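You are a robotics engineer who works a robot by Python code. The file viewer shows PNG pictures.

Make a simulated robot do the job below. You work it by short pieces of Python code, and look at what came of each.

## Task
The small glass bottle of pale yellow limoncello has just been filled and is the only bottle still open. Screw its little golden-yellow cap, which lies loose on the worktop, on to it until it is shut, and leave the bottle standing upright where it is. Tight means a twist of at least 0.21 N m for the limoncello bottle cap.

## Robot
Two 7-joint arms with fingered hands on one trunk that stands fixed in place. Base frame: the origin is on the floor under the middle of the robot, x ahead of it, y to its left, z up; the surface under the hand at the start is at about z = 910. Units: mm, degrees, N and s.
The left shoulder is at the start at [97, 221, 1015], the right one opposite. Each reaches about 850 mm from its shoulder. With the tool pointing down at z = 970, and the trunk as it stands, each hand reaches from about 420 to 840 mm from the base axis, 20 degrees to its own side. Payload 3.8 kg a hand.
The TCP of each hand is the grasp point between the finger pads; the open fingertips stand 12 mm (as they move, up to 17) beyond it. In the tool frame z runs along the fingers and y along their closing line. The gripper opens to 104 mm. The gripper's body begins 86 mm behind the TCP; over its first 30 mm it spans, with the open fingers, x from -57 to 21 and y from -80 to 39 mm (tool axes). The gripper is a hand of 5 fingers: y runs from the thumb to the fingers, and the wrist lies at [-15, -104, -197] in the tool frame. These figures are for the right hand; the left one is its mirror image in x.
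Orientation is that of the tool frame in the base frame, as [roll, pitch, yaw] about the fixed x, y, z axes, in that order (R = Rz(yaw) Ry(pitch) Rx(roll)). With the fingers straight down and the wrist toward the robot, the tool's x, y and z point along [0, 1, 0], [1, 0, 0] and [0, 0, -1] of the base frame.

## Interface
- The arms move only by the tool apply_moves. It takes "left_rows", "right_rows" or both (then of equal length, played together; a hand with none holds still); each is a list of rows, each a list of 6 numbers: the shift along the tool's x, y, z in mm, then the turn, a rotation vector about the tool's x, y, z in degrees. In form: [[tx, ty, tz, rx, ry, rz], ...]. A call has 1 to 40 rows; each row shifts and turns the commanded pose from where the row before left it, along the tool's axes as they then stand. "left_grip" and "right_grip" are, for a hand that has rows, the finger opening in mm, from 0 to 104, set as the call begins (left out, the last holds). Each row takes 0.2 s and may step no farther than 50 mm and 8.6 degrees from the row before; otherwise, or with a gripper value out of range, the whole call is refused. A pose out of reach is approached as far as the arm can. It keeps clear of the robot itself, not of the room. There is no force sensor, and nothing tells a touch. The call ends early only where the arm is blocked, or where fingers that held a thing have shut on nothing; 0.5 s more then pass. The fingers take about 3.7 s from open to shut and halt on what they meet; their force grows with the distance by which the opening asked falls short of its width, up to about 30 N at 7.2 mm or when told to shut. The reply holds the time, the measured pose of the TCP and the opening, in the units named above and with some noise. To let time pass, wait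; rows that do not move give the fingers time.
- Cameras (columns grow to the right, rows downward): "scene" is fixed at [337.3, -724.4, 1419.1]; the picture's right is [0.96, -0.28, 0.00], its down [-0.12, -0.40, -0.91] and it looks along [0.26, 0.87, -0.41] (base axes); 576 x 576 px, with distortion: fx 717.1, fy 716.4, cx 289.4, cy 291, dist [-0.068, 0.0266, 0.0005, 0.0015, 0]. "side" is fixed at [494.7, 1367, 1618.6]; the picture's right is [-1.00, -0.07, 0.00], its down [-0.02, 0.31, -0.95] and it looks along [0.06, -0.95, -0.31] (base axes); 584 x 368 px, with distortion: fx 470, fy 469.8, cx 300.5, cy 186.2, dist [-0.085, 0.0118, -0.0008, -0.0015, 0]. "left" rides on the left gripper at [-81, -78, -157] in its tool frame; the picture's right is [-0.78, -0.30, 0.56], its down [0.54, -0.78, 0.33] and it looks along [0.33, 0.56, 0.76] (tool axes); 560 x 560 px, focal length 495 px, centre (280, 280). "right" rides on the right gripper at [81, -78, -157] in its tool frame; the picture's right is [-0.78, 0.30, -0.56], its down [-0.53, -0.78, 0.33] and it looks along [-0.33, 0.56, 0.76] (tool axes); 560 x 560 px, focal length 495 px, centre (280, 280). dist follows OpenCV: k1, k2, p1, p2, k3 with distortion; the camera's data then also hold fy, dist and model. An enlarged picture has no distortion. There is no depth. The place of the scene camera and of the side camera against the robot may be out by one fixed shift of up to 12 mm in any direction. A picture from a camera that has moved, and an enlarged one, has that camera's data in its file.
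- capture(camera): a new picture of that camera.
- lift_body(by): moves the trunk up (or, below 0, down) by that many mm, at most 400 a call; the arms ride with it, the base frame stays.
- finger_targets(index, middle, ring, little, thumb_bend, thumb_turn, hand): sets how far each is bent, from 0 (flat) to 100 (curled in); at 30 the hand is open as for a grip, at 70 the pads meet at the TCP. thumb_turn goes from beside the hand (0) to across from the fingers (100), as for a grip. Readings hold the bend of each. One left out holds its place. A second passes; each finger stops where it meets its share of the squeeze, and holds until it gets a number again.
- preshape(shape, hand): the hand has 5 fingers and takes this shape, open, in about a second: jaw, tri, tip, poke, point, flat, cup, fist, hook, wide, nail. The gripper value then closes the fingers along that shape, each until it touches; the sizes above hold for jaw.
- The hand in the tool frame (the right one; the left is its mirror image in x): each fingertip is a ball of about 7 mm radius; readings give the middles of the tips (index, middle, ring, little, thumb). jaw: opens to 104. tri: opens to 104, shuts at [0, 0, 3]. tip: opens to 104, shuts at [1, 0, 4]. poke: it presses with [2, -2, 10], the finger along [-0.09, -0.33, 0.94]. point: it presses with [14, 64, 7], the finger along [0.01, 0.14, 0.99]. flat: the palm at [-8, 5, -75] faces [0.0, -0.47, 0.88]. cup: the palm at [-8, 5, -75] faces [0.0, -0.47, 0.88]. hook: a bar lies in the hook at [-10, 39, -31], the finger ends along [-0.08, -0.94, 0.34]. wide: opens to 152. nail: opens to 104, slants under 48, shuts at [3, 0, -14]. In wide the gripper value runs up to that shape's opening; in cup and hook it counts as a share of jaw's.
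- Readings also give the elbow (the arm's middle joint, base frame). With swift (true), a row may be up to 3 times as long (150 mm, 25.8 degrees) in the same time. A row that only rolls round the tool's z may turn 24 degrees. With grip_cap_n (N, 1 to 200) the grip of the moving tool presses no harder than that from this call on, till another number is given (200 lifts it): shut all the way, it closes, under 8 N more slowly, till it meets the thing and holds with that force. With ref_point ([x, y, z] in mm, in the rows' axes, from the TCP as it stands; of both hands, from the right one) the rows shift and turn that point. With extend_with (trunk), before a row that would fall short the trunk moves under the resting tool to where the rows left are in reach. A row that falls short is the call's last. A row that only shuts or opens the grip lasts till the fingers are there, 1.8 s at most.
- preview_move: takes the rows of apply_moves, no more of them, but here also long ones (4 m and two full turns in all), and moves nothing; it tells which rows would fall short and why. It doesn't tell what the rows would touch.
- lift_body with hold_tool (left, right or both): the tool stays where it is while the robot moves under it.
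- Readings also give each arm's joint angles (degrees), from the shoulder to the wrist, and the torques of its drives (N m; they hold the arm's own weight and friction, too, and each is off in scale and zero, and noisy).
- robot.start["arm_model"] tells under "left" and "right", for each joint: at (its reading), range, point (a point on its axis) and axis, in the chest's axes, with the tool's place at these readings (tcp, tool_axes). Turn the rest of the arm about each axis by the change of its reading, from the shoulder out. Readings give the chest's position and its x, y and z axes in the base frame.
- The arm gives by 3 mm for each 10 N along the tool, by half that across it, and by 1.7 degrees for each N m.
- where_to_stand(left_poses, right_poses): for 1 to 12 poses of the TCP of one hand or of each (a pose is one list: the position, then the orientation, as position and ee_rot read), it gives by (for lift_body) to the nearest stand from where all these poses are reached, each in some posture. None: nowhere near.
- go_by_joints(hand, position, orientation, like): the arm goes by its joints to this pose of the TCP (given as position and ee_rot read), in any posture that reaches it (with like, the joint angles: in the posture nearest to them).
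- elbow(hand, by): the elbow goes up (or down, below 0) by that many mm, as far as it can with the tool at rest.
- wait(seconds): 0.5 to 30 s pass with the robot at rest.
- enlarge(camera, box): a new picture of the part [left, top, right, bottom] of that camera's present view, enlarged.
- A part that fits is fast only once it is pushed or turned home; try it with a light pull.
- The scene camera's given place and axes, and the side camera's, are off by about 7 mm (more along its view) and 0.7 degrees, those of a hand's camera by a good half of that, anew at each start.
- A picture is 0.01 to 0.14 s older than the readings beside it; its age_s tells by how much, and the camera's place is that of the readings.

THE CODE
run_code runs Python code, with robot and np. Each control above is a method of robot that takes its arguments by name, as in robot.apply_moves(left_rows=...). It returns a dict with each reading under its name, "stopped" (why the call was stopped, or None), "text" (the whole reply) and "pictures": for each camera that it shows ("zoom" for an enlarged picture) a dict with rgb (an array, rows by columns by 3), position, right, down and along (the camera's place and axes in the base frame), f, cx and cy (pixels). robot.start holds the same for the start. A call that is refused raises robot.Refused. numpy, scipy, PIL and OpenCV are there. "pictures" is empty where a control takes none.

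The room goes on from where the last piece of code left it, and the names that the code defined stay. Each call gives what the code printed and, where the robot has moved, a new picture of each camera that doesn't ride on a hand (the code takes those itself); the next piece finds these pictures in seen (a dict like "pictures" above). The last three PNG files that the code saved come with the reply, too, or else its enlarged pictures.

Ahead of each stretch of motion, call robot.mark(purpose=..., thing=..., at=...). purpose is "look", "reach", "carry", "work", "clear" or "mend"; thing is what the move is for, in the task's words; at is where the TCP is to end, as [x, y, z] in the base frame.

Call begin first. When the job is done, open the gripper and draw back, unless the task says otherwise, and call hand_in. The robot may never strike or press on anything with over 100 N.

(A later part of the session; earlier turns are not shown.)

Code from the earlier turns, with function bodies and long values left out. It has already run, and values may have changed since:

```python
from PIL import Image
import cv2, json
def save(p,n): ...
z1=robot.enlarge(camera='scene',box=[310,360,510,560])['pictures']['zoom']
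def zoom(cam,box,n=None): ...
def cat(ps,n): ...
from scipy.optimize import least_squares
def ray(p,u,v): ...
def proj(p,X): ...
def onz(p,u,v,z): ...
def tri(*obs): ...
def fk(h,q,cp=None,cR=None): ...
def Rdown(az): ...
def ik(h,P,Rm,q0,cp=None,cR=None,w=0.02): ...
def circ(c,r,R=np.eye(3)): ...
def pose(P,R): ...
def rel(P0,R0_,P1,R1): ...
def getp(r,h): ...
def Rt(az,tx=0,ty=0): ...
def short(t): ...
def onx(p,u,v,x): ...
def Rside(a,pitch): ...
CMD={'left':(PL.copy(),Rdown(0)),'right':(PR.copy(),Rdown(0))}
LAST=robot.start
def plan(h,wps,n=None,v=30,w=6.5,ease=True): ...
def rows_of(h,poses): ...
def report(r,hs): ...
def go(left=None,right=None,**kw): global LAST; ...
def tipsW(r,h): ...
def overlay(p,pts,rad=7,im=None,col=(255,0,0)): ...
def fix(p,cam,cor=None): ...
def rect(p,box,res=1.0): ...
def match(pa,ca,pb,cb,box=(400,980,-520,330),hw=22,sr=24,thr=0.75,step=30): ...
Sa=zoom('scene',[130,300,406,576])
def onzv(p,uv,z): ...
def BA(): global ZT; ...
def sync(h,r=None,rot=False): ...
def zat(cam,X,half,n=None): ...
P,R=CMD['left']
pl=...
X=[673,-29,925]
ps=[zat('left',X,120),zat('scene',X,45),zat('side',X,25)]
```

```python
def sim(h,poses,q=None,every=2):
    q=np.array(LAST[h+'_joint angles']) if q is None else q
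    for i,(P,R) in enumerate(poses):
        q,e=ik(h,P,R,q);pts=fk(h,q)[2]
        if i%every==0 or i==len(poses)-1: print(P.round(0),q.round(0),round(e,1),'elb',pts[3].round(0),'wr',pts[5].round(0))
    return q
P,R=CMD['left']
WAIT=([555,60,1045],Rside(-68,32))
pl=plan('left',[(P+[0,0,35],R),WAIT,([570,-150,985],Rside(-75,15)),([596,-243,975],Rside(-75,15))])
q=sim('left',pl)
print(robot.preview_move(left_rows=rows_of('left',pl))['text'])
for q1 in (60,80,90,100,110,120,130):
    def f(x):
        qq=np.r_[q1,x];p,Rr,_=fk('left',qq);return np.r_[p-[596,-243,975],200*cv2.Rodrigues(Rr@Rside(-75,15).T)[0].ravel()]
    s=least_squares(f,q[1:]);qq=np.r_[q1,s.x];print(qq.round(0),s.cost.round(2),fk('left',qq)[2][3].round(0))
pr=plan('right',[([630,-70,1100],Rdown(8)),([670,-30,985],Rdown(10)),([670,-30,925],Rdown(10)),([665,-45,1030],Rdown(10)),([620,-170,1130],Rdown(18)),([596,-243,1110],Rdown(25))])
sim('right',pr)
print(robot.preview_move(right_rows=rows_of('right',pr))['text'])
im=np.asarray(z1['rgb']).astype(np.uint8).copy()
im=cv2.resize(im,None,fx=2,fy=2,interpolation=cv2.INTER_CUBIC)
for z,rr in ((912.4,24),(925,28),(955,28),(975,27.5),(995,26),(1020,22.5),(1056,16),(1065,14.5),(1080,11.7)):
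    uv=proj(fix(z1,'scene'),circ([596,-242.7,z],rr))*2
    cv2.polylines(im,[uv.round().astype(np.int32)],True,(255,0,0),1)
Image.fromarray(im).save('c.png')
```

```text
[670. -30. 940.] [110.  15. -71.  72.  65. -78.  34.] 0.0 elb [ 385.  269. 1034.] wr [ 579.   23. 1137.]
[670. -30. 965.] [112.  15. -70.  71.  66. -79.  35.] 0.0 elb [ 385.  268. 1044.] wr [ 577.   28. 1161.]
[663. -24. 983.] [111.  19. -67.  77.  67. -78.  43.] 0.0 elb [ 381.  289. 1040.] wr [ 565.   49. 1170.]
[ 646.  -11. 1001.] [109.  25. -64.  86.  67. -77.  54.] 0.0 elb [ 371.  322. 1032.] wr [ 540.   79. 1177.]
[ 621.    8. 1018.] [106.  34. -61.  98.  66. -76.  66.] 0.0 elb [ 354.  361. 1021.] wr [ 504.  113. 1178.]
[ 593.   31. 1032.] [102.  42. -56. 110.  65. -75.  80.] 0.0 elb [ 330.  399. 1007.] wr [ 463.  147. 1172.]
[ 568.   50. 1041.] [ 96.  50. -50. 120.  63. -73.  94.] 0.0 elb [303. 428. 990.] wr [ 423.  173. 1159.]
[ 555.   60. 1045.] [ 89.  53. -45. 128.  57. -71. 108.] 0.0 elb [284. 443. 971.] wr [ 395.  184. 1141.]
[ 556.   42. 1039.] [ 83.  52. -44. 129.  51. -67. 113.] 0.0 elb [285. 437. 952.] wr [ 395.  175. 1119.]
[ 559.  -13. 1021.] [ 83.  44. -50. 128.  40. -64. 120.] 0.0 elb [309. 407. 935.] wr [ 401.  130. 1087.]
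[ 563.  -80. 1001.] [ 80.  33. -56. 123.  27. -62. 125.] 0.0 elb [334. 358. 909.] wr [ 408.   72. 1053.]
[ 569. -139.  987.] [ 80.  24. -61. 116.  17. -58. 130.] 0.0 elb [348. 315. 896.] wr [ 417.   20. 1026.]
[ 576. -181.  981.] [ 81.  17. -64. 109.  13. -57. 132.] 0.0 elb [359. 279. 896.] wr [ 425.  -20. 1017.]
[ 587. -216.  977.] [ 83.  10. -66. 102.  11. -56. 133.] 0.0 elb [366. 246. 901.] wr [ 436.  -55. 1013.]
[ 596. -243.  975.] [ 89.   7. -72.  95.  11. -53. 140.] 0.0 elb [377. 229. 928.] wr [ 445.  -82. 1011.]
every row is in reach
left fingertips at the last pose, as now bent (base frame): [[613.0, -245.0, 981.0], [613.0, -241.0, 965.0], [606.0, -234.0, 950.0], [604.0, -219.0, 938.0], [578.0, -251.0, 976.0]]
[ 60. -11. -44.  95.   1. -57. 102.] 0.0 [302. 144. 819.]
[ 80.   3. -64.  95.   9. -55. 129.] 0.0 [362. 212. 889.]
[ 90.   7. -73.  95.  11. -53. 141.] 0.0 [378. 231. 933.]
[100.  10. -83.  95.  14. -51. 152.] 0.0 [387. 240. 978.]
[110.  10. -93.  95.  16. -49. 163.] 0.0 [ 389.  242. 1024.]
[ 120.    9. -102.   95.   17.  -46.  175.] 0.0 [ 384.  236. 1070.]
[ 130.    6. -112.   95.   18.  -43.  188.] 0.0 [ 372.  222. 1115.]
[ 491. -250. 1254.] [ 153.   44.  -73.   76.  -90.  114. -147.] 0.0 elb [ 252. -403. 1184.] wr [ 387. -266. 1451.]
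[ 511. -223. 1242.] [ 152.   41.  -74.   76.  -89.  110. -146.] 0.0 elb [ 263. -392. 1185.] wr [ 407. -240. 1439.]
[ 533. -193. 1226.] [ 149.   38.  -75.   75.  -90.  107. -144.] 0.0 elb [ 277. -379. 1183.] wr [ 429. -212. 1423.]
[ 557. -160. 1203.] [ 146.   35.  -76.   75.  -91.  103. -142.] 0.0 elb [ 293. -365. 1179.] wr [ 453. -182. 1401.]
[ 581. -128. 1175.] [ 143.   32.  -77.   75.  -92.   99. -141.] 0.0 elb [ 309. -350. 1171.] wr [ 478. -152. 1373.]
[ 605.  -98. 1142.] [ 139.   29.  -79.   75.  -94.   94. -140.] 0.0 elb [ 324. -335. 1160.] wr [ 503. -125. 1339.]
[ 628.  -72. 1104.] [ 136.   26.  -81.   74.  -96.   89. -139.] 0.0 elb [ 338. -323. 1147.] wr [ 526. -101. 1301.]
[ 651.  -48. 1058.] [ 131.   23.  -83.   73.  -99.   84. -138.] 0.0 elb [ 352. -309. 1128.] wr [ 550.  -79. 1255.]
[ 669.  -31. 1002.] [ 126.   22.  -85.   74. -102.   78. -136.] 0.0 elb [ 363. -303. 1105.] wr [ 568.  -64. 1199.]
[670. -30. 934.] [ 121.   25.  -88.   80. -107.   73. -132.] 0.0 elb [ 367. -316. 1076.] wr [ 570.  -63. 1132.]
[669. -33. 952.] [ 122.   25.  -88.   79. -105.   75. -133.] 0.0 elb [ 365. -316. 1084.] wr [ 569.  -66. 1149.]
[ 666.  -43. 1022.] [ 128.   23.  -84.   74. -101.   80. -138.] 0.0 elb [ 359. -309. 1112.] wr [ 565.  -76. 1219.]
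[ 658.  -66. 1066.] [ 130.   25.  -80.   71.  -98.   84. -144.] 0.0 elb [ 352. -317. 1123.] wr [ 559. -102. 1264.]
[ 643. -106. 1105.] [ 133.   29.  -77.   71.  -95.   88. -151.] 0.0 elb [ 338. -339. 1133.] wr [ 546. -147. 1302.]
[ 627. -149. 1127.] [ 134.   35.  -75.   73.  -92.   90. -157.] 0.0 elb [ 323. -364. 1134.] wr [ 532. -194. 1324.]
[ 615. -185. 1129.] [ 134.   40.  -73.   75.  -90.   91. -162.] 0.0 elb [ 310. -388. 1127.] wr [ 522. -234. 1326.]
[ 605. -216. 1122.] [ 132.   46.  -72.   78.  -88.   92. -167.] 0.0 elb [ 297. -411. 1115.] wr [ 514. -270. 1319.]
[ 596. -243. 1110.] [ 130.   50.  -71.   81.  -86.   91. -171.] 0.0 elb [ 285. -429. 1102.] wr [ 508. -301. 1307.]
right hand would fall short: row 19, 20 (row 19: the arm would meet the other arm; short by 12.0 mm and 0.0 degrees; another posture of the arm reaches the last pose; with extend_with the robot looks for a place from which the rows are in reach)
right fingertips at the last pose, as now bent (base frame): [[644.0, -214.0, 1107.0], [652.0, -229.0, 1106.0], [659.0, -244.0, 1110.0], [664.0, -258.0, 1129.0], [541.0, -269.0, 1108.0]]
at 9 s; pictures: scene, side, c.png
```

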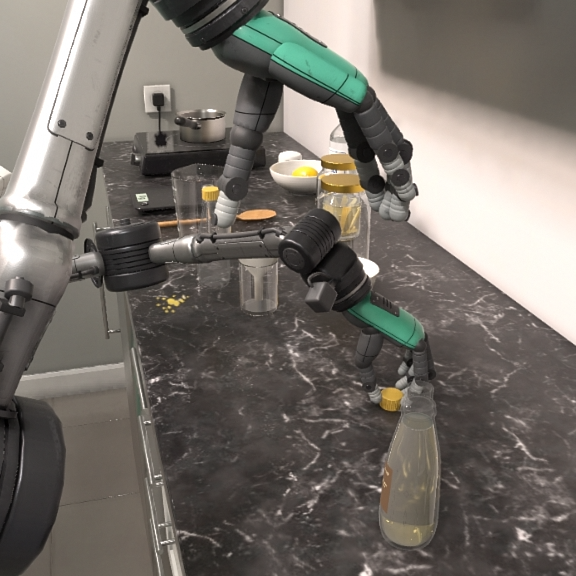

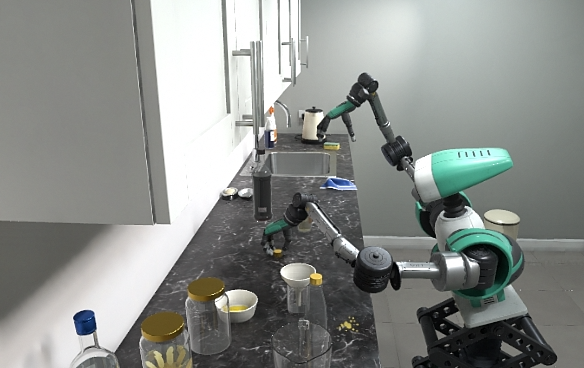

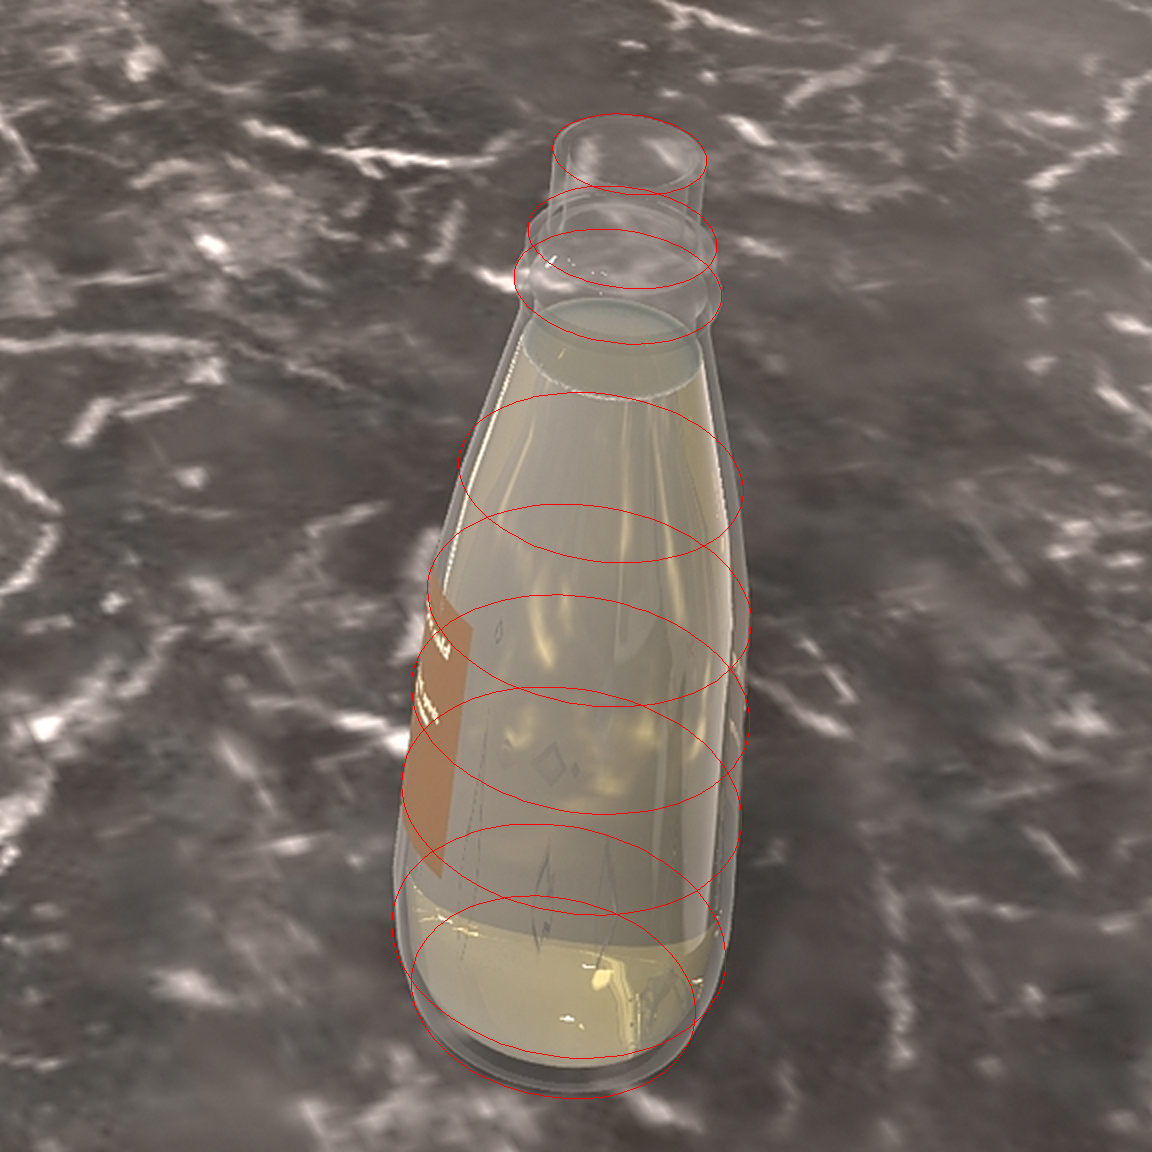

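```python
P,R=CMD['left']
for a,pitch in ((-75,25),(-90,20),(-90,30),(-105,20),(-105,30)):
    d=np.array([np.cos(np.radians(a)),np.sin(np.radians(a)),0])
    G=np.array([596,-243,975.])
    pl=plan('left',[(P+[0,0,35],R),([570,85,1045],Rside(a,50)),(G-95*d+[0,0,20],Rside(a,pitch)),(G,Rside(a,pitch))])
    print(a,pitch);q=sim('left',pl,every=7)
    for q1 in (105,115):
        def f(x):
            qq=np.r_[q1,x];p,Rr,_=fk('left',qq);return np.r_[p-G,200*cv2.Rodrigues(Rr@Rside(a,pitch).T)[0].ravel()]
        s=least_squares(f,q[1:]);qq=np.r_[q1,s.x];print('    alt',qq.round(0),s.cost.round(2),fk('left',qq)[2][3].round(0))
print([onz(fix(Sa,'scene'),u,v,912.4) for u,v in ((10,0),(65,300),(122,570))])
```

```text
-75 25
[670. -30. 940.] [110.  15. -71.  72.  65. -78.  34.] 0.0 elb [ 385.  269. 1034.] wr [ 579.   23. 1137.]
[ 616.   32. 1023.] [108.  34. -59.  96.  68. -83.  62.] 0.0 elb [ 354.  362. 1029.] wr [ 505.  122. 1195.]
[ 570.   35. 1034.] [ 95.  47. -50. 120.  61. -74.  99.] 0.0 elb [312. 418. 983.] wr [ 428.  161. 1152.]
[ 575. -179.  989.] [ 96.  18. -72. 108.  27. -62. 132.] 0.0 elb [379. 285. 966.] wr [ 426.  -27. 1059.]
[ 596. -243.  975.] [ 99.   7. -77.  93.  25. -58. 135.] 0.0 elb [388. 225. 977.] wr [ 447.  -91. 1045.]
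    alt [105.   8. -82.  93.  27. -56. 140.] 0.0 [ 390.  230. 1004.]
    alt [115.   8. -92.  93.  31. -52. 150.] 0.0 [ 388.  233. 1050.]
-90 20
[670. -30. 940.] [110.  15. -72.  72.  65. -78.  34.] 0.0 elb [ 385.  269. 1034.] wr [ 579.   23. 1137.]
[ 604.   46. 1029.] [106.  38. -56.  97.  76. -80.  55.] 0.0 elb [ 343.  380. 1022.] wr [ 509.  157. 1199.]
[ 583.   -0. 1027.] [ 90.  43. -49. 111.  72. -60.  81.] 0.0 elb [319. 405. 961.] wr [ 478.  170. 1128.]
[ 596. -197.  985.] [ 87.  16. -63.  97.  41. -43. 107.] 0.0 elb [370. 278. 925.] wr [ 492.   -7. 1038.]
[ 596. -243.  975.] [ 90.   9. -68.  90.  37. -41. 112.] 0.0 elb [378. 242. 934.] wr [ 492.  -53. 1028.]
    alt [105.  13. -85.  90.  37. -32. 130.] 0.0 [ 387.  259. 1003.]
    alt [115.  13. -96.  90.  34. -27. 145.] 0.0 [ 386.  259. 1048.]
-90 30
[670. -30. 940.] [110.  15. -72.  72.  65. -78.  34.] 0.0 elb [ 385.  269. 1034.] wr [ 579.   23. 1137.]
[ 604.   46. 1029.] [106.  38. -56.  97.  76. -80.  55.] 0.0 elb [ 343.  380. 1022.] wr [ 509.  157. 1199.]
[ 583.   -0. 1027.] [ 94.  42. -51. 109.  72. -64.  80.] 0.0 elb [326. 400. 975.] wr [ 478.  160. 1142.]
[ 596. -197.  985.] [ 95.  15. -67.  94.  48. -50. 103.] 0.0 elb [381. 272. 964.] wr [ 492.  -19. 1070.]
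[ 596. -243.  975.] [ 98.   8. -72.  87.  45. -48. 107.] 0.0 elb [387. 235. 974.] wr [ 492.  -65. 1061.]
    alt [105.  10. -79.  87.  48. -43. 113.] 0.0 [ 389.  243. 1005.]
    alt [115.  11. -91.  87.  51. -36. 122.] 0.0 [ 387.  247. 1051.]
-105 20
[670. -30. 940.] [110.  15. -72.  72.  65. -78.  34.] 0.0 elb [ 385.  269. 1034.] wr [ 579.   23. 1137.]
[ 591.   61. 1035.] [103.  40. -52.  95.  86. -79.  45.] 0.0 elb [ 335.  392. 1014.] wr [ 520.  195. 1201.]
[ 603.  -34. 1020.] [ 90.  35. -50.  95.  89. -56.  56.] 0.0 elb [343. 368. 955.] wr [ 547.  162. 1112.]
[ 607. -216.  981.] [ 96.  14. -71.  81.  83. -30.  70.] 0.0 elb [382. 267. 965.] wr [ 555.   -5. 1034.]
[ 596. -243.  975.] [ 97.  11. -73.  80.  78. -28.  76.] 0.0 elb [385. 249. 966.] wr [ 544.  -32. 1028.]
    alt [105.  13. -84.  80.  85. -21.  79.] 0.0 [ 388.  256. 1003.]
    alt [115.  13. -97.  80.  98. -12.  78.] 0.0 [ 386.  256. 1047.]
-105 30
[670. -30. 940.] [110.  15. -72.  72.  65. -78.  34.] 0.0 elb [ 385.  269. 1034.] wr [ 579.   23. 1137.]
[ 591.   61. 1035.] [103.  40. -52.  95.  86. -79.  45.] 0.0 elb [ 335.  392. 1014.] wr [ 520.  195. 1201.]
[ 603.  -34. 1020.] [ 94.  34. -52.  94.  87. -60.  57.] 0.0 elb [349. 363. 969.] wr [ 544.  152. 1129.]
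[ 607. -216.  981.] [101.  13. -73.  79.  80. -38.  71.] 0.0 elb [387. 258. 991.] wr [ 552.  -16. 1067.]
[ 596. -243.  975.] [103.   9. -75.  78.  77. -36.  76.] 0.0 elb [389. 241. 995.] wr [ 541.  -44. 1061.]
    alt [105.  10. -79.  78.  80. -34.  77.] 0.0 [ 389.  243. 1006.]
    alt [115.  11. -92.  78.  90. -25.  78.] 0.0 [ 387.  247. 1050.]
[array([388.01, 378.2 , 912.4 ]), array([382.78, -32.68, 912.4 ]), array([ 383.36, -235.18,  912.4 ])]
at 9 s; pictures: none, as the robot has not moved
```

```python
P,R=CMD['left']
WAIT=([580,120,1050],Rside(-88,45))
robot.mark(purpose='clear',thing='limoncello bottle cap',at=WAIT[0])
r=go(left=[(P,R)],left_grip=48)
pl=plan('left',[(P+[0,0,40],R),WAIT],v=30,w=6.5)
print(len(pl),robot.preview_move(left_rows=rows_of('left',pl))['text'])
r=go(left=pl,left_grip=100)
X=[670,-32,925]
ps=[zat('right',X,40),zat('scene',X,40),zat('side',X,25)];cat(ps,'a.png')
```

```text
t 10.5 stopped None chest [58.8, -0.2, 1025.5]
left P [669.1 -33.  925.1] err [-0.9 -3.  -0.1] rot err [-0.17 -0.15  0.1 ] w 47.0 elbow [388.7, 273.1, 1030.0]
  q [109.3, 15.5, -73.2, 73.9, 65.0, -76.4, 35.5] tau [17.45, 1.77, 5.82, -1.31, -0.24, 0.47, 0.05]
  tips [[-6.1, 30.6, 3.4], [11.2, 30.7, 3.3], [26.5, 31.1, -0.5], [41.8, 34.1, -12.4], [-1.1, -31.6, 2.7]] bend [52.0, 52.0, 52.0, 51.0, 51.0, 100.0]
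["left joints allow a turn about the tool's z of: [70.0, -80.0]"]
12 every row is in reach
left fingertips at the last pose, as now bent (base frame): [[609.0, 112.0, 1053.0], [609.0, 124.0, 1041.0], [609.0, 139.0, 1032.0], [611.0, 158.0, 1030.0], [546.0, 114.0, 1050.0]]
t 13.3 stopped None chest [58.6, -0.1, 1025.3]
left P [ 578.4  120.7 1051. ] err [-1.6  0.7  1. ] rot err [ 0.21 -0.13  0.44] w 93.6 elbow [272.1, 457.4, 994.2]
  q [95.4, 57.5, -45.9, 109.2, 86.2, -68.9, 67.4] tau [12.07, 2.26, 5.74, -2.1, 0.07, 0.81, 0.03]
  tips [[-5.4, 56.0, 2.5], [11.0, 58.0, 3.7], [26.7, 56.8, 0.1], [43.1, 56.1, -18.1], [0.1, -58.1, 1.9]] bend [33.0, 31.0, 32.0, 32.0, 35.0, 97.0]
["left joints allow a turn about the tool's z of: [140.0, -130.0]"]
[(576, 560, 3), (576, 576, 3), (576, 584, 3)]
at 14 s; pictures: scene, side, a.png
```

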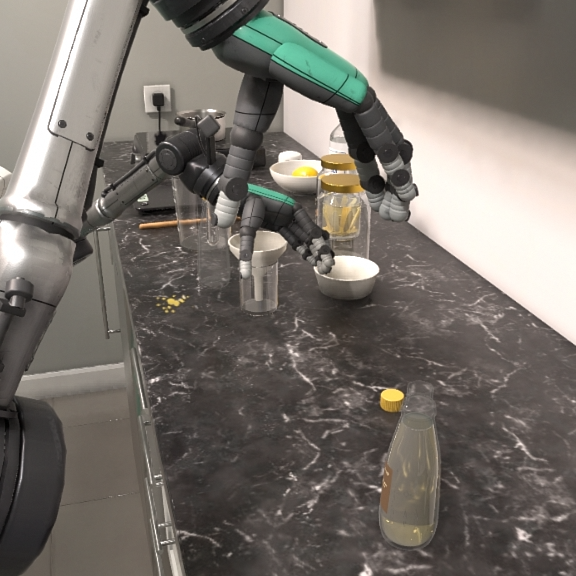

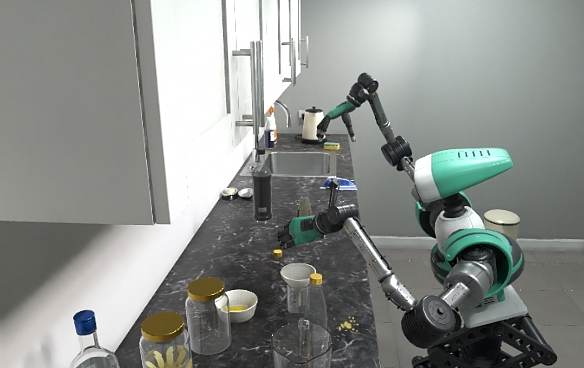

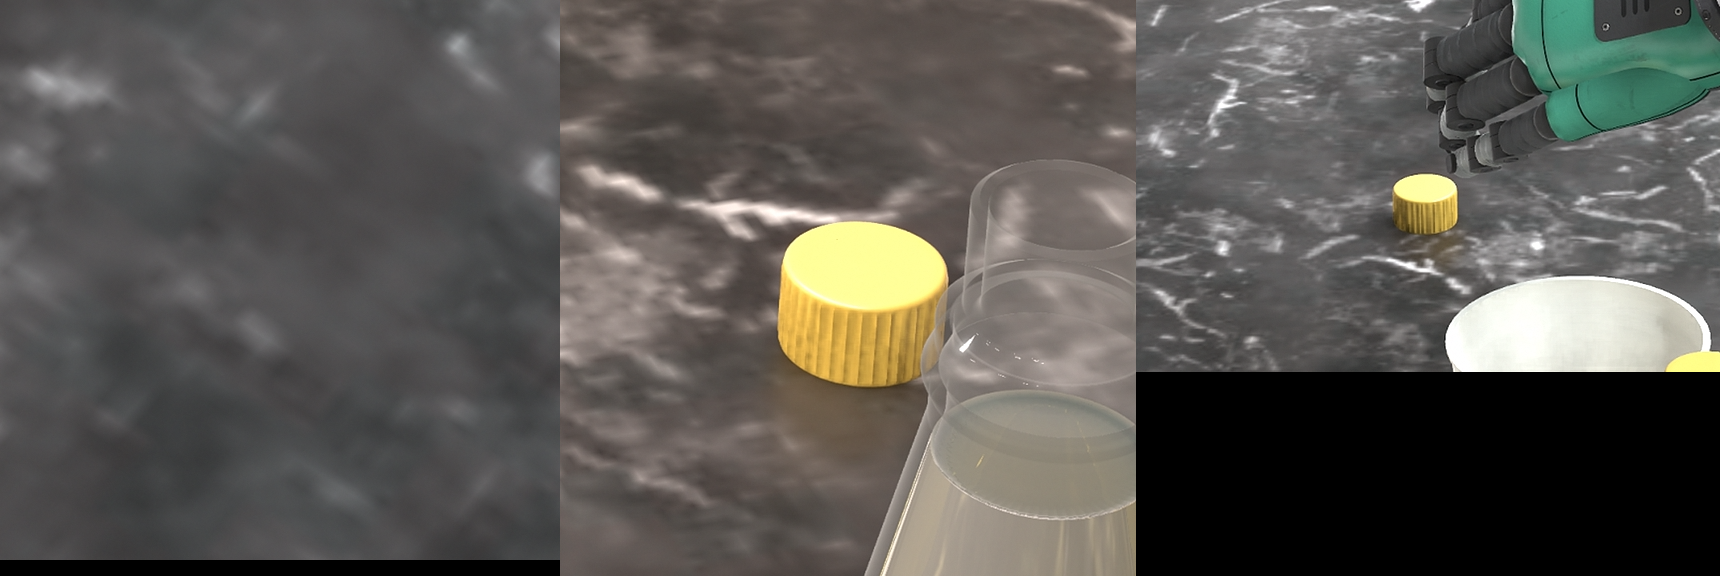

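```python
print(onz(ps[1],304,266,928),onz(ps[2],289,189,928),tri((ps[1],304,266),(ps[2],289,189)))
C2=tri((ps[1],304,266),(ps[2],289,189))[0]
AZ=20
G=C2-Rdown(AZ)@np.array([-2.3,0.5,0]);G[2]=925
robot.mark(purpose='reach',thing='limoncello bottle cap',at=[float(x) for x in G])
r=robot.preshape(shape='tri',hand='right');LAST=r;report(r,['right'])
pr=plan('right',[([600,-100,1150],Rdown(12)),(G+[-3,-2,50],Rdown(AZ))],v=36)
t=robot.preview_move(right_rows=rows_of('right',pr))['text'];print(len(pr),t)
if 'every row' in t:
    r=go(right=pr,right_grip=50);rR1=r
    R1=robot.capture(camera='right')['pictures']['right'];save(R1,'b.png')
    ps=[zat('right',C2,120),zat('scene',C2+[0,0,20],60),zat('side',C2,25)];cat([{'rgb':overlay(p,tipsW(r,'right'))} for p in ps],'a.png')
```

```text
[672.96 -29.99 928.  ] [672.42 -28.73 928.  ] (array([672.81, -29.7 , 927.68]), array([0.31, 0.31]))
t 15.1 stopped None chest [58.8, -0.1, 1025.3]
right P [ 482.8 -261.8 1257.7] err [-0.2  0.   0. ] rot err [-0.1  0.   0. ] w 102.1 elbow [247.2, -409.5, 1181.5]
  q [153.9, 45.2, -71.9, 76.0, -89.6, 115.3, -148.1] tau [10.0, -4.26, 3.63, -1.9, -0.44, -0.57, 0.02]
  tips [[8.3, 58.0, 2.6], [-9.0, 59.0, 3.6], [-24.3, -7.6, -52.1], [-34.9, -8.8, -57.3], [0.5, -59.0, 2.2]] bend [31.0, 30.0, 93.0, 93.0, 30.0, 97.0]
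15 every row is in reach
right fingertips at the last pose, as now bent (base frame): [[718.0, -2.0, 972.0], [725.0, -18.0, 971.0], [668.0, -56.0, 1027.0], [671.0, -67.0, 1035.0], [610.0, -51.0, 973.0]]
t 18.8 stopped None chest [58.2, 0.5, 1026.3]
right P [667.1 -31.3 973.5] err [-1.45 -1.59 -1.5 ] rot err [ 0.22 -0.03 -0.1 ] w 49.6 elbow [365.6, -318.5, 1081.5]
  q [120.9, 25.5, -82.6, 77.6, -101.3, 74.1, -145.7] tau [16.86, 0.52, 6.96, -0.85, -0.53, -0.61, 0.07]
  tips [[9.2, 31.5, 3.8], [-8.0, 30.9, 4.0], [-25.3, -6.7, -55.0], [-37.1, -7.6, -62.6], [0.4, -33.1, 2.5]] bend [51.0, 51.0, 95.0, 96.0, 50.0, 100.0]
["right joints allow a turn about the tool's z of: [90.0, -20.0]"]
[(576, 560, 3), (576, 576, 3), (576, 584, 3)]
at 20 s; pictures: scene, side, b.png, a.png
```

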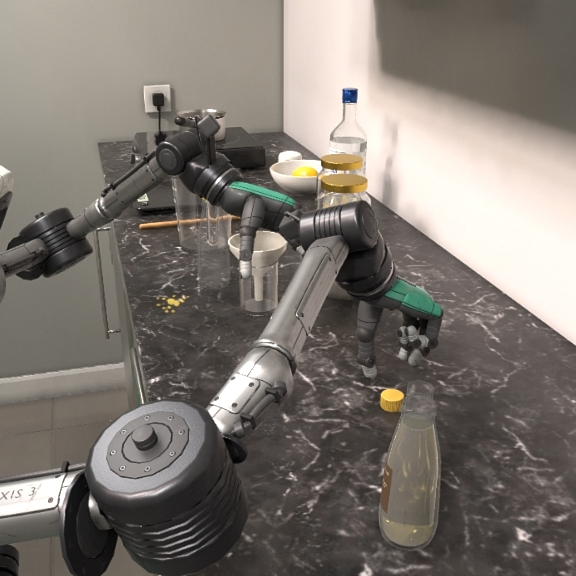

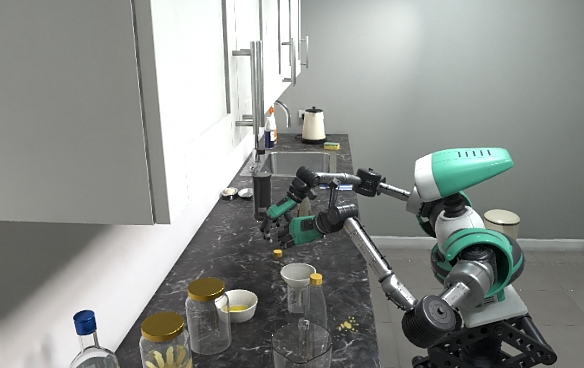

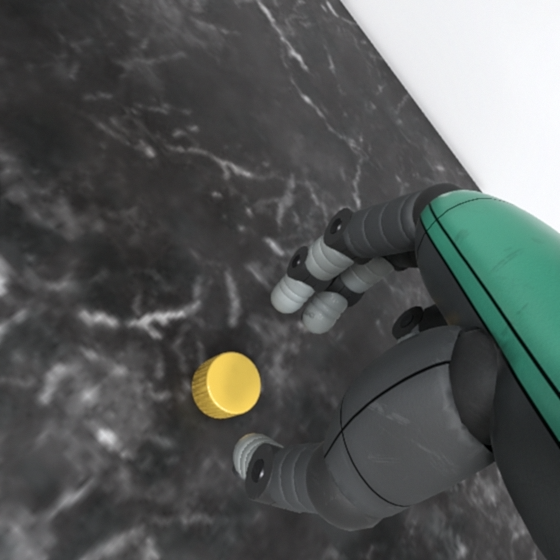

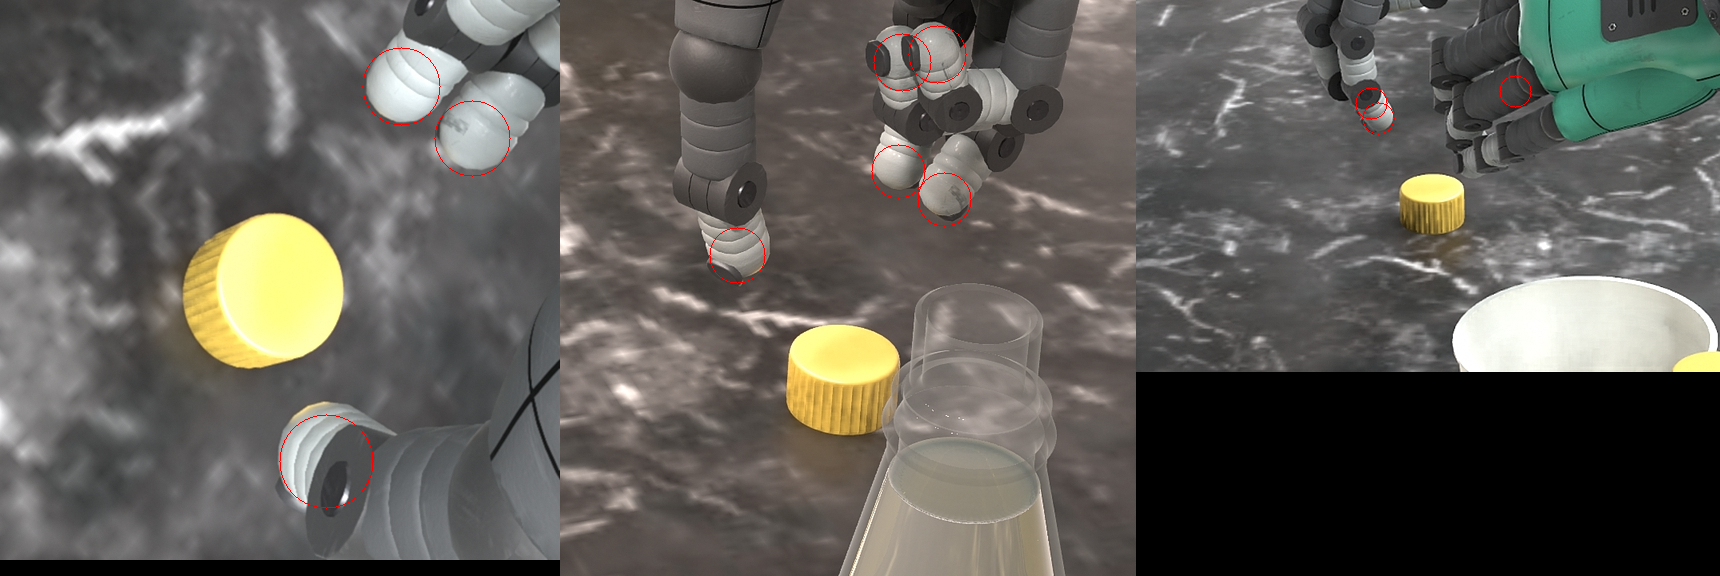

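```python
from scipy.spatial import ConvexHull
def capedges(p,X):
    im=np.asarray(p['rgb']).astype(np.uint8);f=im.astype(float)
    y=cv2.GaussianBlur((f[...,0]+f[...,1])/2-f[...,2],(0,0),0.8)
    hsv=cv2.cvtColor(im,cv2.COLOR_RGB2HSV)
    m=((y>42)&(hsv[...,0]>12)&(hsv[...,0]<38)).astype(np.uint8)
    m=cv2.morphologyEx(m,cv2.MORPH_CLOSE,np.ones((5,5)));m=cv2.morphologyEx(m,cv2.MORPH_OPEN,np.ones((3,3)))
    cs,_=cv2.findContours(m,cv2.RETR_EXTERNAL,cv2.CHAIN_APPROX_NONE);uv=proj(p,np.array(X,float))
    c=max(cs,key=lambda c:cv2.pointPolygonTest(c,(float(uv[0]),float(uv[1])),True))
    hull=cv2.convexHull(c);c=c[:,0].astype(float)
    keep=[cv2.pointPolygonTest(hull,(u,v),True)<2.0 for u,v in c]
    return c[keep][::2]
CAPR,CAPH=14.7,15.6
def cappts(x,r,h):
    R=cv2.Rodrigues(np.radians(np.array([x[3],x[4],0.])))[0];n=R[:,2];T=x[:3]
    return np.vstack([circ(T,r-1.0,R),circ(T-1.2*n,r,R),circ(T-h*n,r,R)])
def fitcap(ps,X,size=False,n=None):
    Es=[capedges(p,np.array(X)-[0,0,5]) for p in ps]
    def res(x):
        o=[]
        r_,h_=(x[5],x[6]) if size else (CAPR,CAPH)
        for p,E in zip(ps,Es):
            eq=ConvexHull(proj(p,cappts(x,r_,h_))).equations
            d=(E@eq[:,:2].T+eq[:,2]).max(1)*((x[:3]-p['position'])@p['along'])/p['f']
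            o.append(d)
        return np.concatenate(o)
    x=np.r_[X,0,0,CAPR,CAPH][:7 if size else 5]
    s=least_squares(res,x,loss='soft_l1',f_scale=.5);s=least_squares(res,s.x,loss='cauchy',f_scale=.25)
    ims=[]
    for p,E in zip(ps,Es):
        im=np.asarray(p['rgb']).astype(np.uint8).copy()
        for u,v in E: im[int(v),int(u)]=(0,0,255)
        for u,v in proj(p,cappts(s.x,*(s.x[5:] if size else (CAPR,CAPH)))): cv2.circle(im,(int(round(u)),int(round(v))),0,(255,0,0),1)
        ims.append({'rgb':im})
    if n: cat(ims,n)
    print('cap fit',s.x,'med res',np.median(abs(s.fun)).round(3))
    return s.x
x=fitcap(ps,C2,True,'b.png');CAPR,CAPH=x[5:];C2=x[:3]
G=C2-Rdown(AZ)@np.array([0.5,0.8,0]);G[2]=924.7
sync('right')
r=go(right=plan('right',[(G+[0,0,20],Rdown(AZ)),(G,Rdown(AZ))],v=16),right_grip=44)
ps=[zat('right',C2,120),zat('scene',C2,45),zat('side',C2,25)];cat(ps,'a.png')
```

```text
[(576, 560, 3), (576, 576, 3), (576, 584, 3)]
cap fit [672.62 -30.26 928.83   0.87   0.51  14.24  16.25] med res 0.141
t 22.9 stopped None chest [58.3, 0.5, 1026.3]
right P [673.5 -29.1 926.4] err [1.46 1.91 1.7 ] rot err [ 0.22 -0.03 -0.1 ] w 43.8 elbow [368.7, -324.9, 1062.9]
  q [116.7, 26.3, -84.8, 79.7, -104.7, 69.7, -143.7] tau [16.83, 0.52, 7.13, -0.58, -0.49, -0.58, 0.03]
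  tips [[9.0, 29.5, 3.9], [-8.1, 29.1, 4.0], [-26.0, -7.4, -55.5], [-36.3, -8.3, -61.5], [0.0, -29.6, 3.5]] bend [53.0, 53.0, 95.0, 96.0, 53.0, 100.0]
["right joints allow a turn about the tool's z of: [90.0, -20.0]"]
[(576, 560, 3), (576, 576, 3), (576, 584, 3)]
at 24 s; pictures: scene, side, b.png, a.png
```

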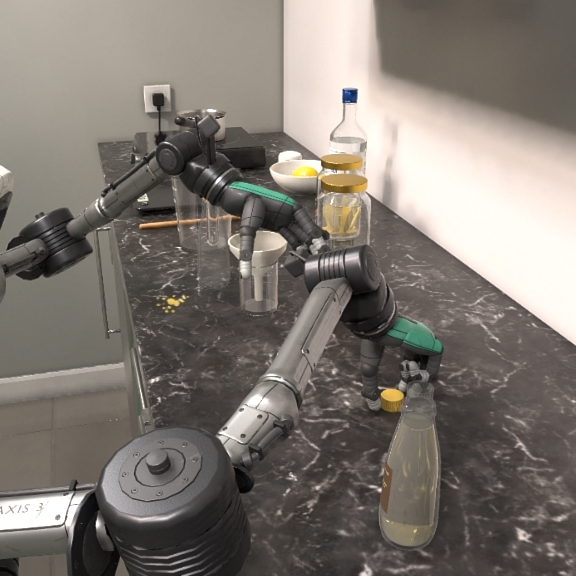

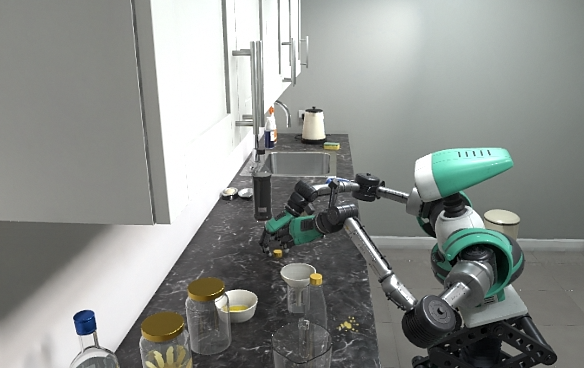

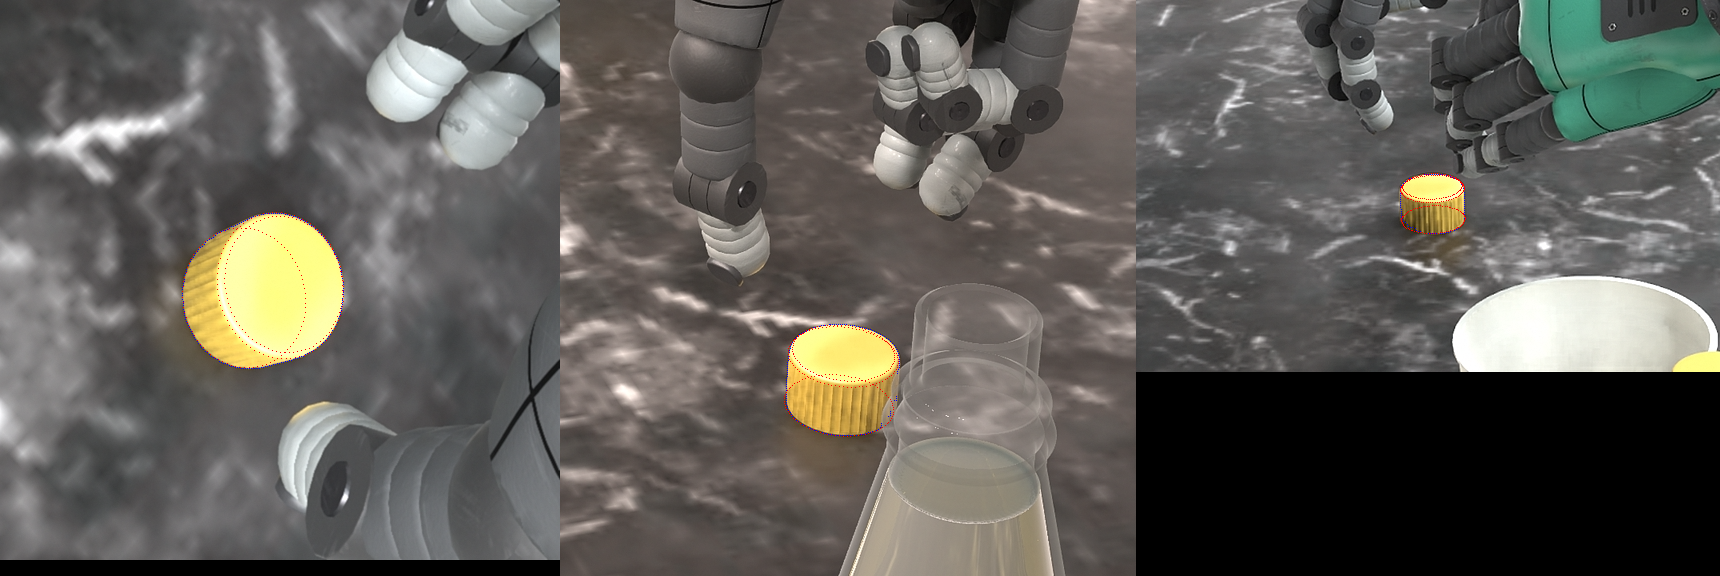

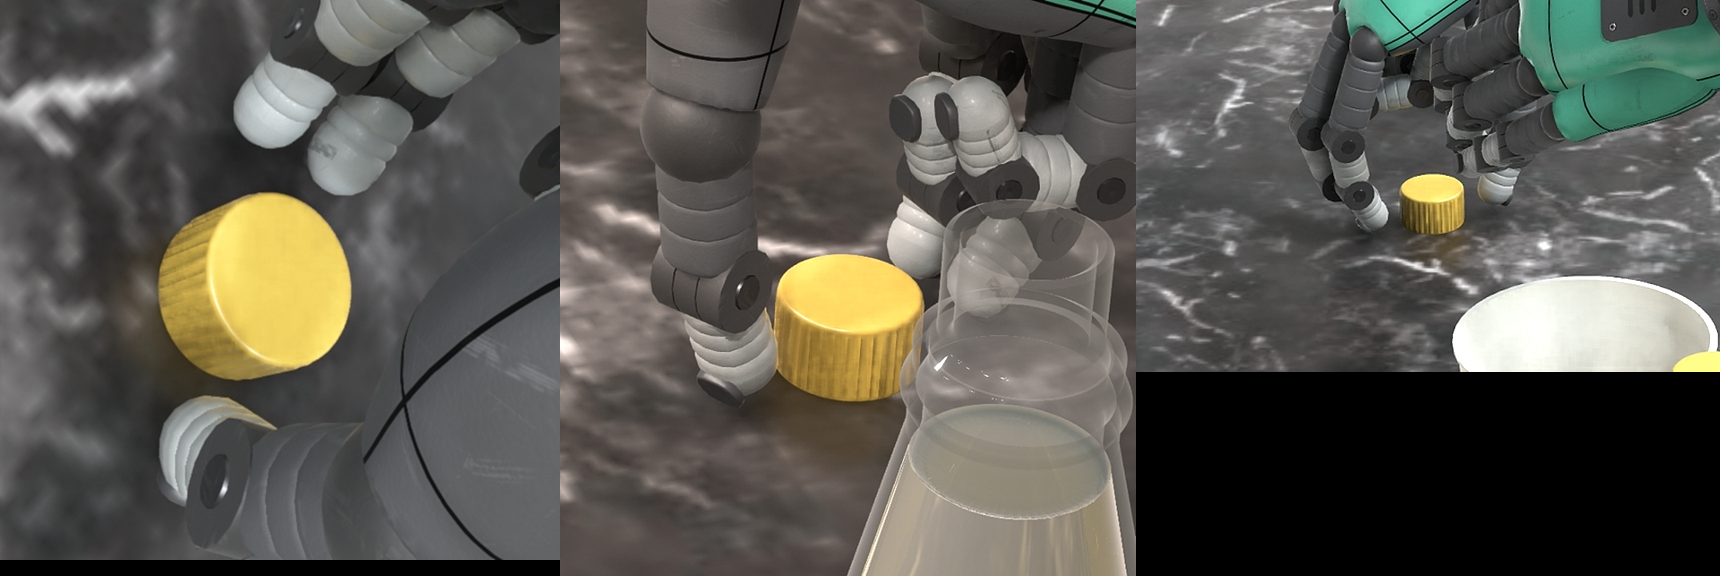

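```python
CMD['right']=(CMD['right'][0]+[1.45,1.7,1.6],CMD['right'][1])
r=go(right=[(G,Rdown(AZ))]*6,right_grip=16,grip_cap_n=15)
ps=[zat('right',C2,120),zat('scene',C2,45),zat('side',C2,25)]
x=fitcap(ps,C2,n='a.png')
P,R=getp(r,'right');print(R.T@(x[:3]-P))
```

```text
t 27.3 stopped None chest [58.3, 0.6, 1026.3]
right P [672.8 -31.2 924.6] err [ 0.76 -0.19 -0.1 ] rot err [ 0.22 -0.03 -0.1 ] w 23.1 elbow [369.9, -327.4, 1061.1]
  q [116.7, 26.9, -84.8, 80.4, -104.7, 69.7, -143.6] tau [17.03, -0.11, 7.3, -0.99, -0.47, -0.55, 0.04]
  tips [[8.8, 18.7, 4.7], [-9.1, 17.5, 3.0], [-24.3, -7.5, -62.7], [-35.4, -8.5, -67.6], [0.3, -16.9, 1.3]] bend [61.0, 63.0, 100.0, 100.0, 61.0, 100.0]
["right joints allow a turn about the tool's z of: [90.0, -20.0]"]
[(576, 560, 3), (576, 576, 3), (576, 584, 3)]
cap fit [673.22 -27.72 928.96   0.77   3.72] med res 0.145
[ 3.14  1.59 -4.35]
at 28 s; pictures: scene, side, a.png
```

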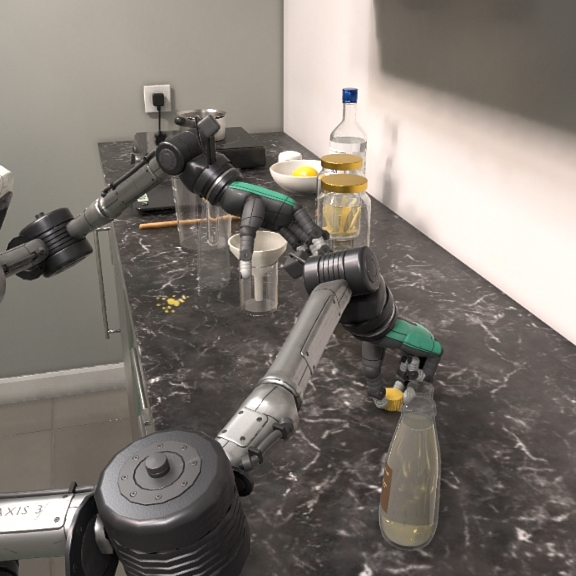

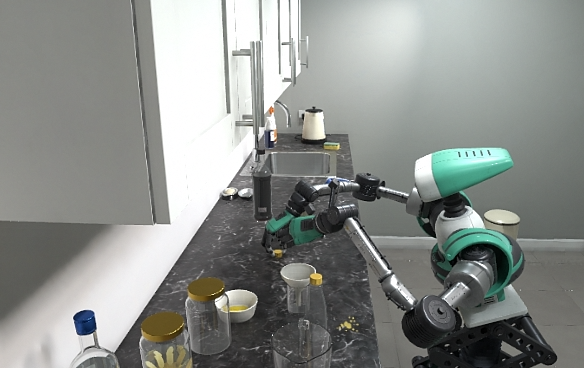

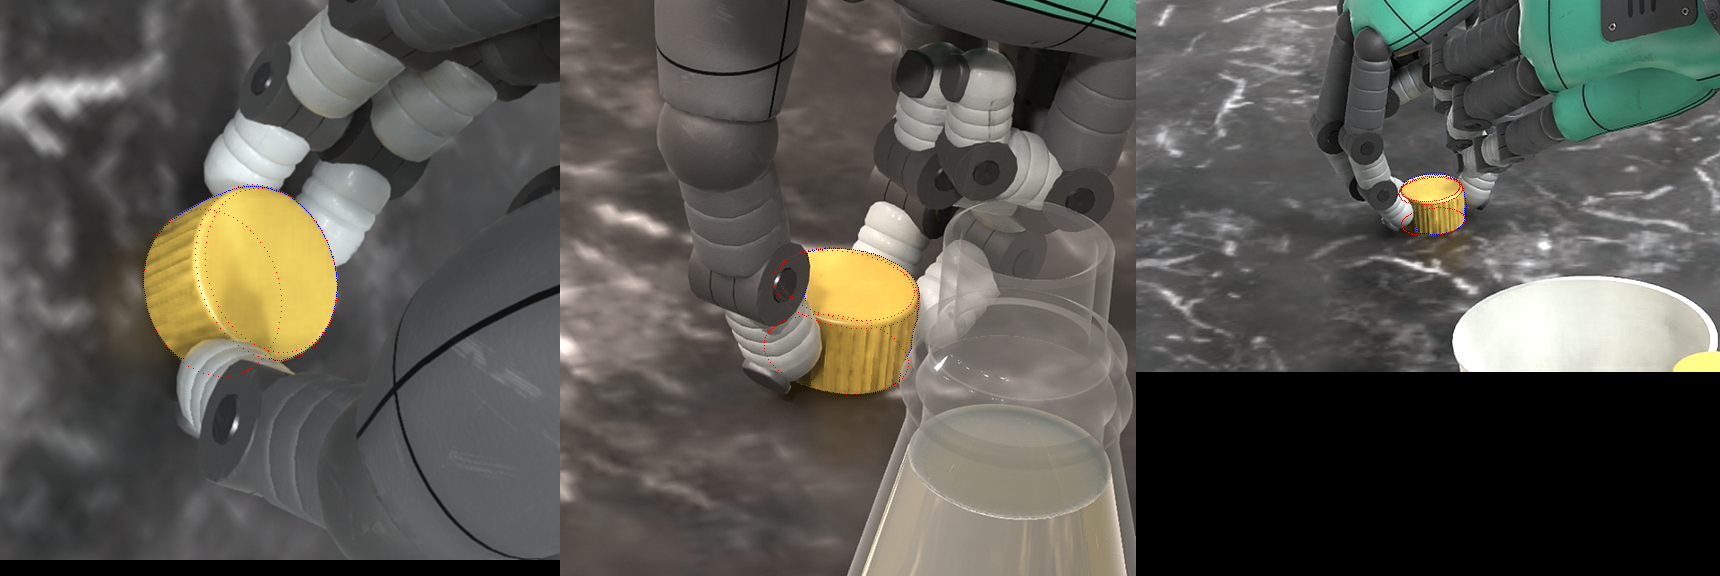

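```python
Bm=np.array([596.0,-242.7,1080.])
A_,PIT=-92,22
RS=Rside(A_,PIT);d=np.array([np.cos(np.radians(A_)),np.sin(np.radians(A_)),0])
GL=np.array([596,-242.7,976.])+2*d
PRE=GL-85*d+[0,0,14]
print('tips rel bottle',(np.array([[-5.8,34,3.7],[11,34,3.9],[27.4,35,0],[42.5,37,-12],[0.5,-35,3]])@RS.T+GL-[596,-242.7,0]))
q=np.array(LAST['left_joint angles']);P,R=CMD['left']
for q1 in (105,115,125,135):
    def f(x):
        qq=np.r_[q1,x];p,Rr,_=fk('left',qq);return np.r_[p-P,200*cv2.Rodrigues(Rr@R.T)[0].ravel()]
    s=least_squares(f,q[1:]);qq=np.r_[q1,s.x];print('start',qq.round(0),fk('left',qq)[2][3].round(0))
    sim('left',plan('left',[(PRE,RS),(GL,RS)]),qq,every=5)
```

```text
tips rel bottle [[ 33.71  -8.79 979.99]
 [ 33.93  -2.68 964.34]
 [ 35.27   7.04 950.6 ]
 [ 37.85  23.74 941.09]
 [-35.14  -3.37 974.41]]
start [105.  61. -59. 109.  91. -63.  67.] [ 260.  465. 1022.]
[ 582.  107. 1047.] [105.  60. -60. 109.  90. -61.  69.] 0.0 elb [ 265.  461. 1021.] wr [ 473.  256. 1173.]
[ 594.   -5. 1021.] [102.  48. -66. 109.  77. -49.  84.] 0.0 elb [ 313.  418. 1005.] wr [ 489.  165. 1121.]
[ 599. -145.  993.] [ 98.  28. -72. 101.  55. -37. 105.] 0.0 elb [364. 335. 979.] wr [ 500.   46. 1057.]
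[ 596. -245.  976.] [ 99.  12. -76.  88.  43. -36. 115.] 0.0 elb [386. 251. 976.] wr [ 498.  -53. 1036.]
start [115.  63. -71. 109.  95. -58.  67.] [ 249.  470. 1044.]
[ 582.  107. 1047.] [115.  62. -71. 109.  94. -56.  68.] 0.0 elb [ 255.  466. 1043.] wr [ 473.  256. 1173.]
[ 594.   -5. 1021.] [113.  50. -78. 109.  82. -43.  86.] 0.0 elb [ 305.  426. 1039.] wr [ 489.  165. 1121.]
[ 599. -145.  993.] [105.  30. -80. 101.  56. -33. 110.] 0.0 elb [ 364.  341. 1006.] wr [ 500.   46. 1057.]
[ 596. -245.  976.] [103.  12. -81.  88.  44. -33. 120.] 0.0 elb [387. 255. 996.] wr [ 498.  -53. 1036.]
start [125.  65. -82. 109.  99. -54.  66.] [ 241.  472. 1063.]
[ 582.  107. 1047.] [125.  63. -83. 109.  98. -52.  68.] 0.0 elb [ 246.  468. 1064.] wr [ 473.  256. 1173.]
[ 594.   -5. 1021.] [122.  51. -89. 109.  85. -37.  87.] 0.0 elb [ 298.  428. 1066.] wr [ 489.  165. 1121.]
[ 599. -145.  993.] [111.  30. -86. 101.  56. -29. 115.] 0.0 elb [ 363.  344. 1029.] wr [ 500.   46. 1057.]
[ 596. -245.  976.] [106.  13. -85.  88.  44. -31. 124.] 0.0 elb [ 388.  257. 1010.] wr [ 498.  -53. 1036.]
start [135.  65. -94. 109. 103. -50.  65.] [ 232.  472. 1082.]
[ 582.  107. 1047.] [135.  63. -95. 109. 102. -48.  67.] 0.0 elb [ 238.  469. 1083.] wr [ 473.  256. 1173.]
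[ 594.   -5. 1021.] [130.  50. -99. 109.  89. -33.  87.] 0.0 elb [ 291.  427. 1091.] wr [ 489.  165. 1121.]
[ 599. -145.  993.] [116.  31. -93. 101.  56. -25. 120.] 0.0 elb [ 360.  344. 1052.] wr [ 500.   46. 1057.]
[ 596. -245.  976.] [111.  13. -91.  88.  43. -28. 130.] 0.0 elb [ 387.  257. 1032.] wr [ 498.  -53. 1036.]
at 28 s; pictures: none, as the robot has not moved
```

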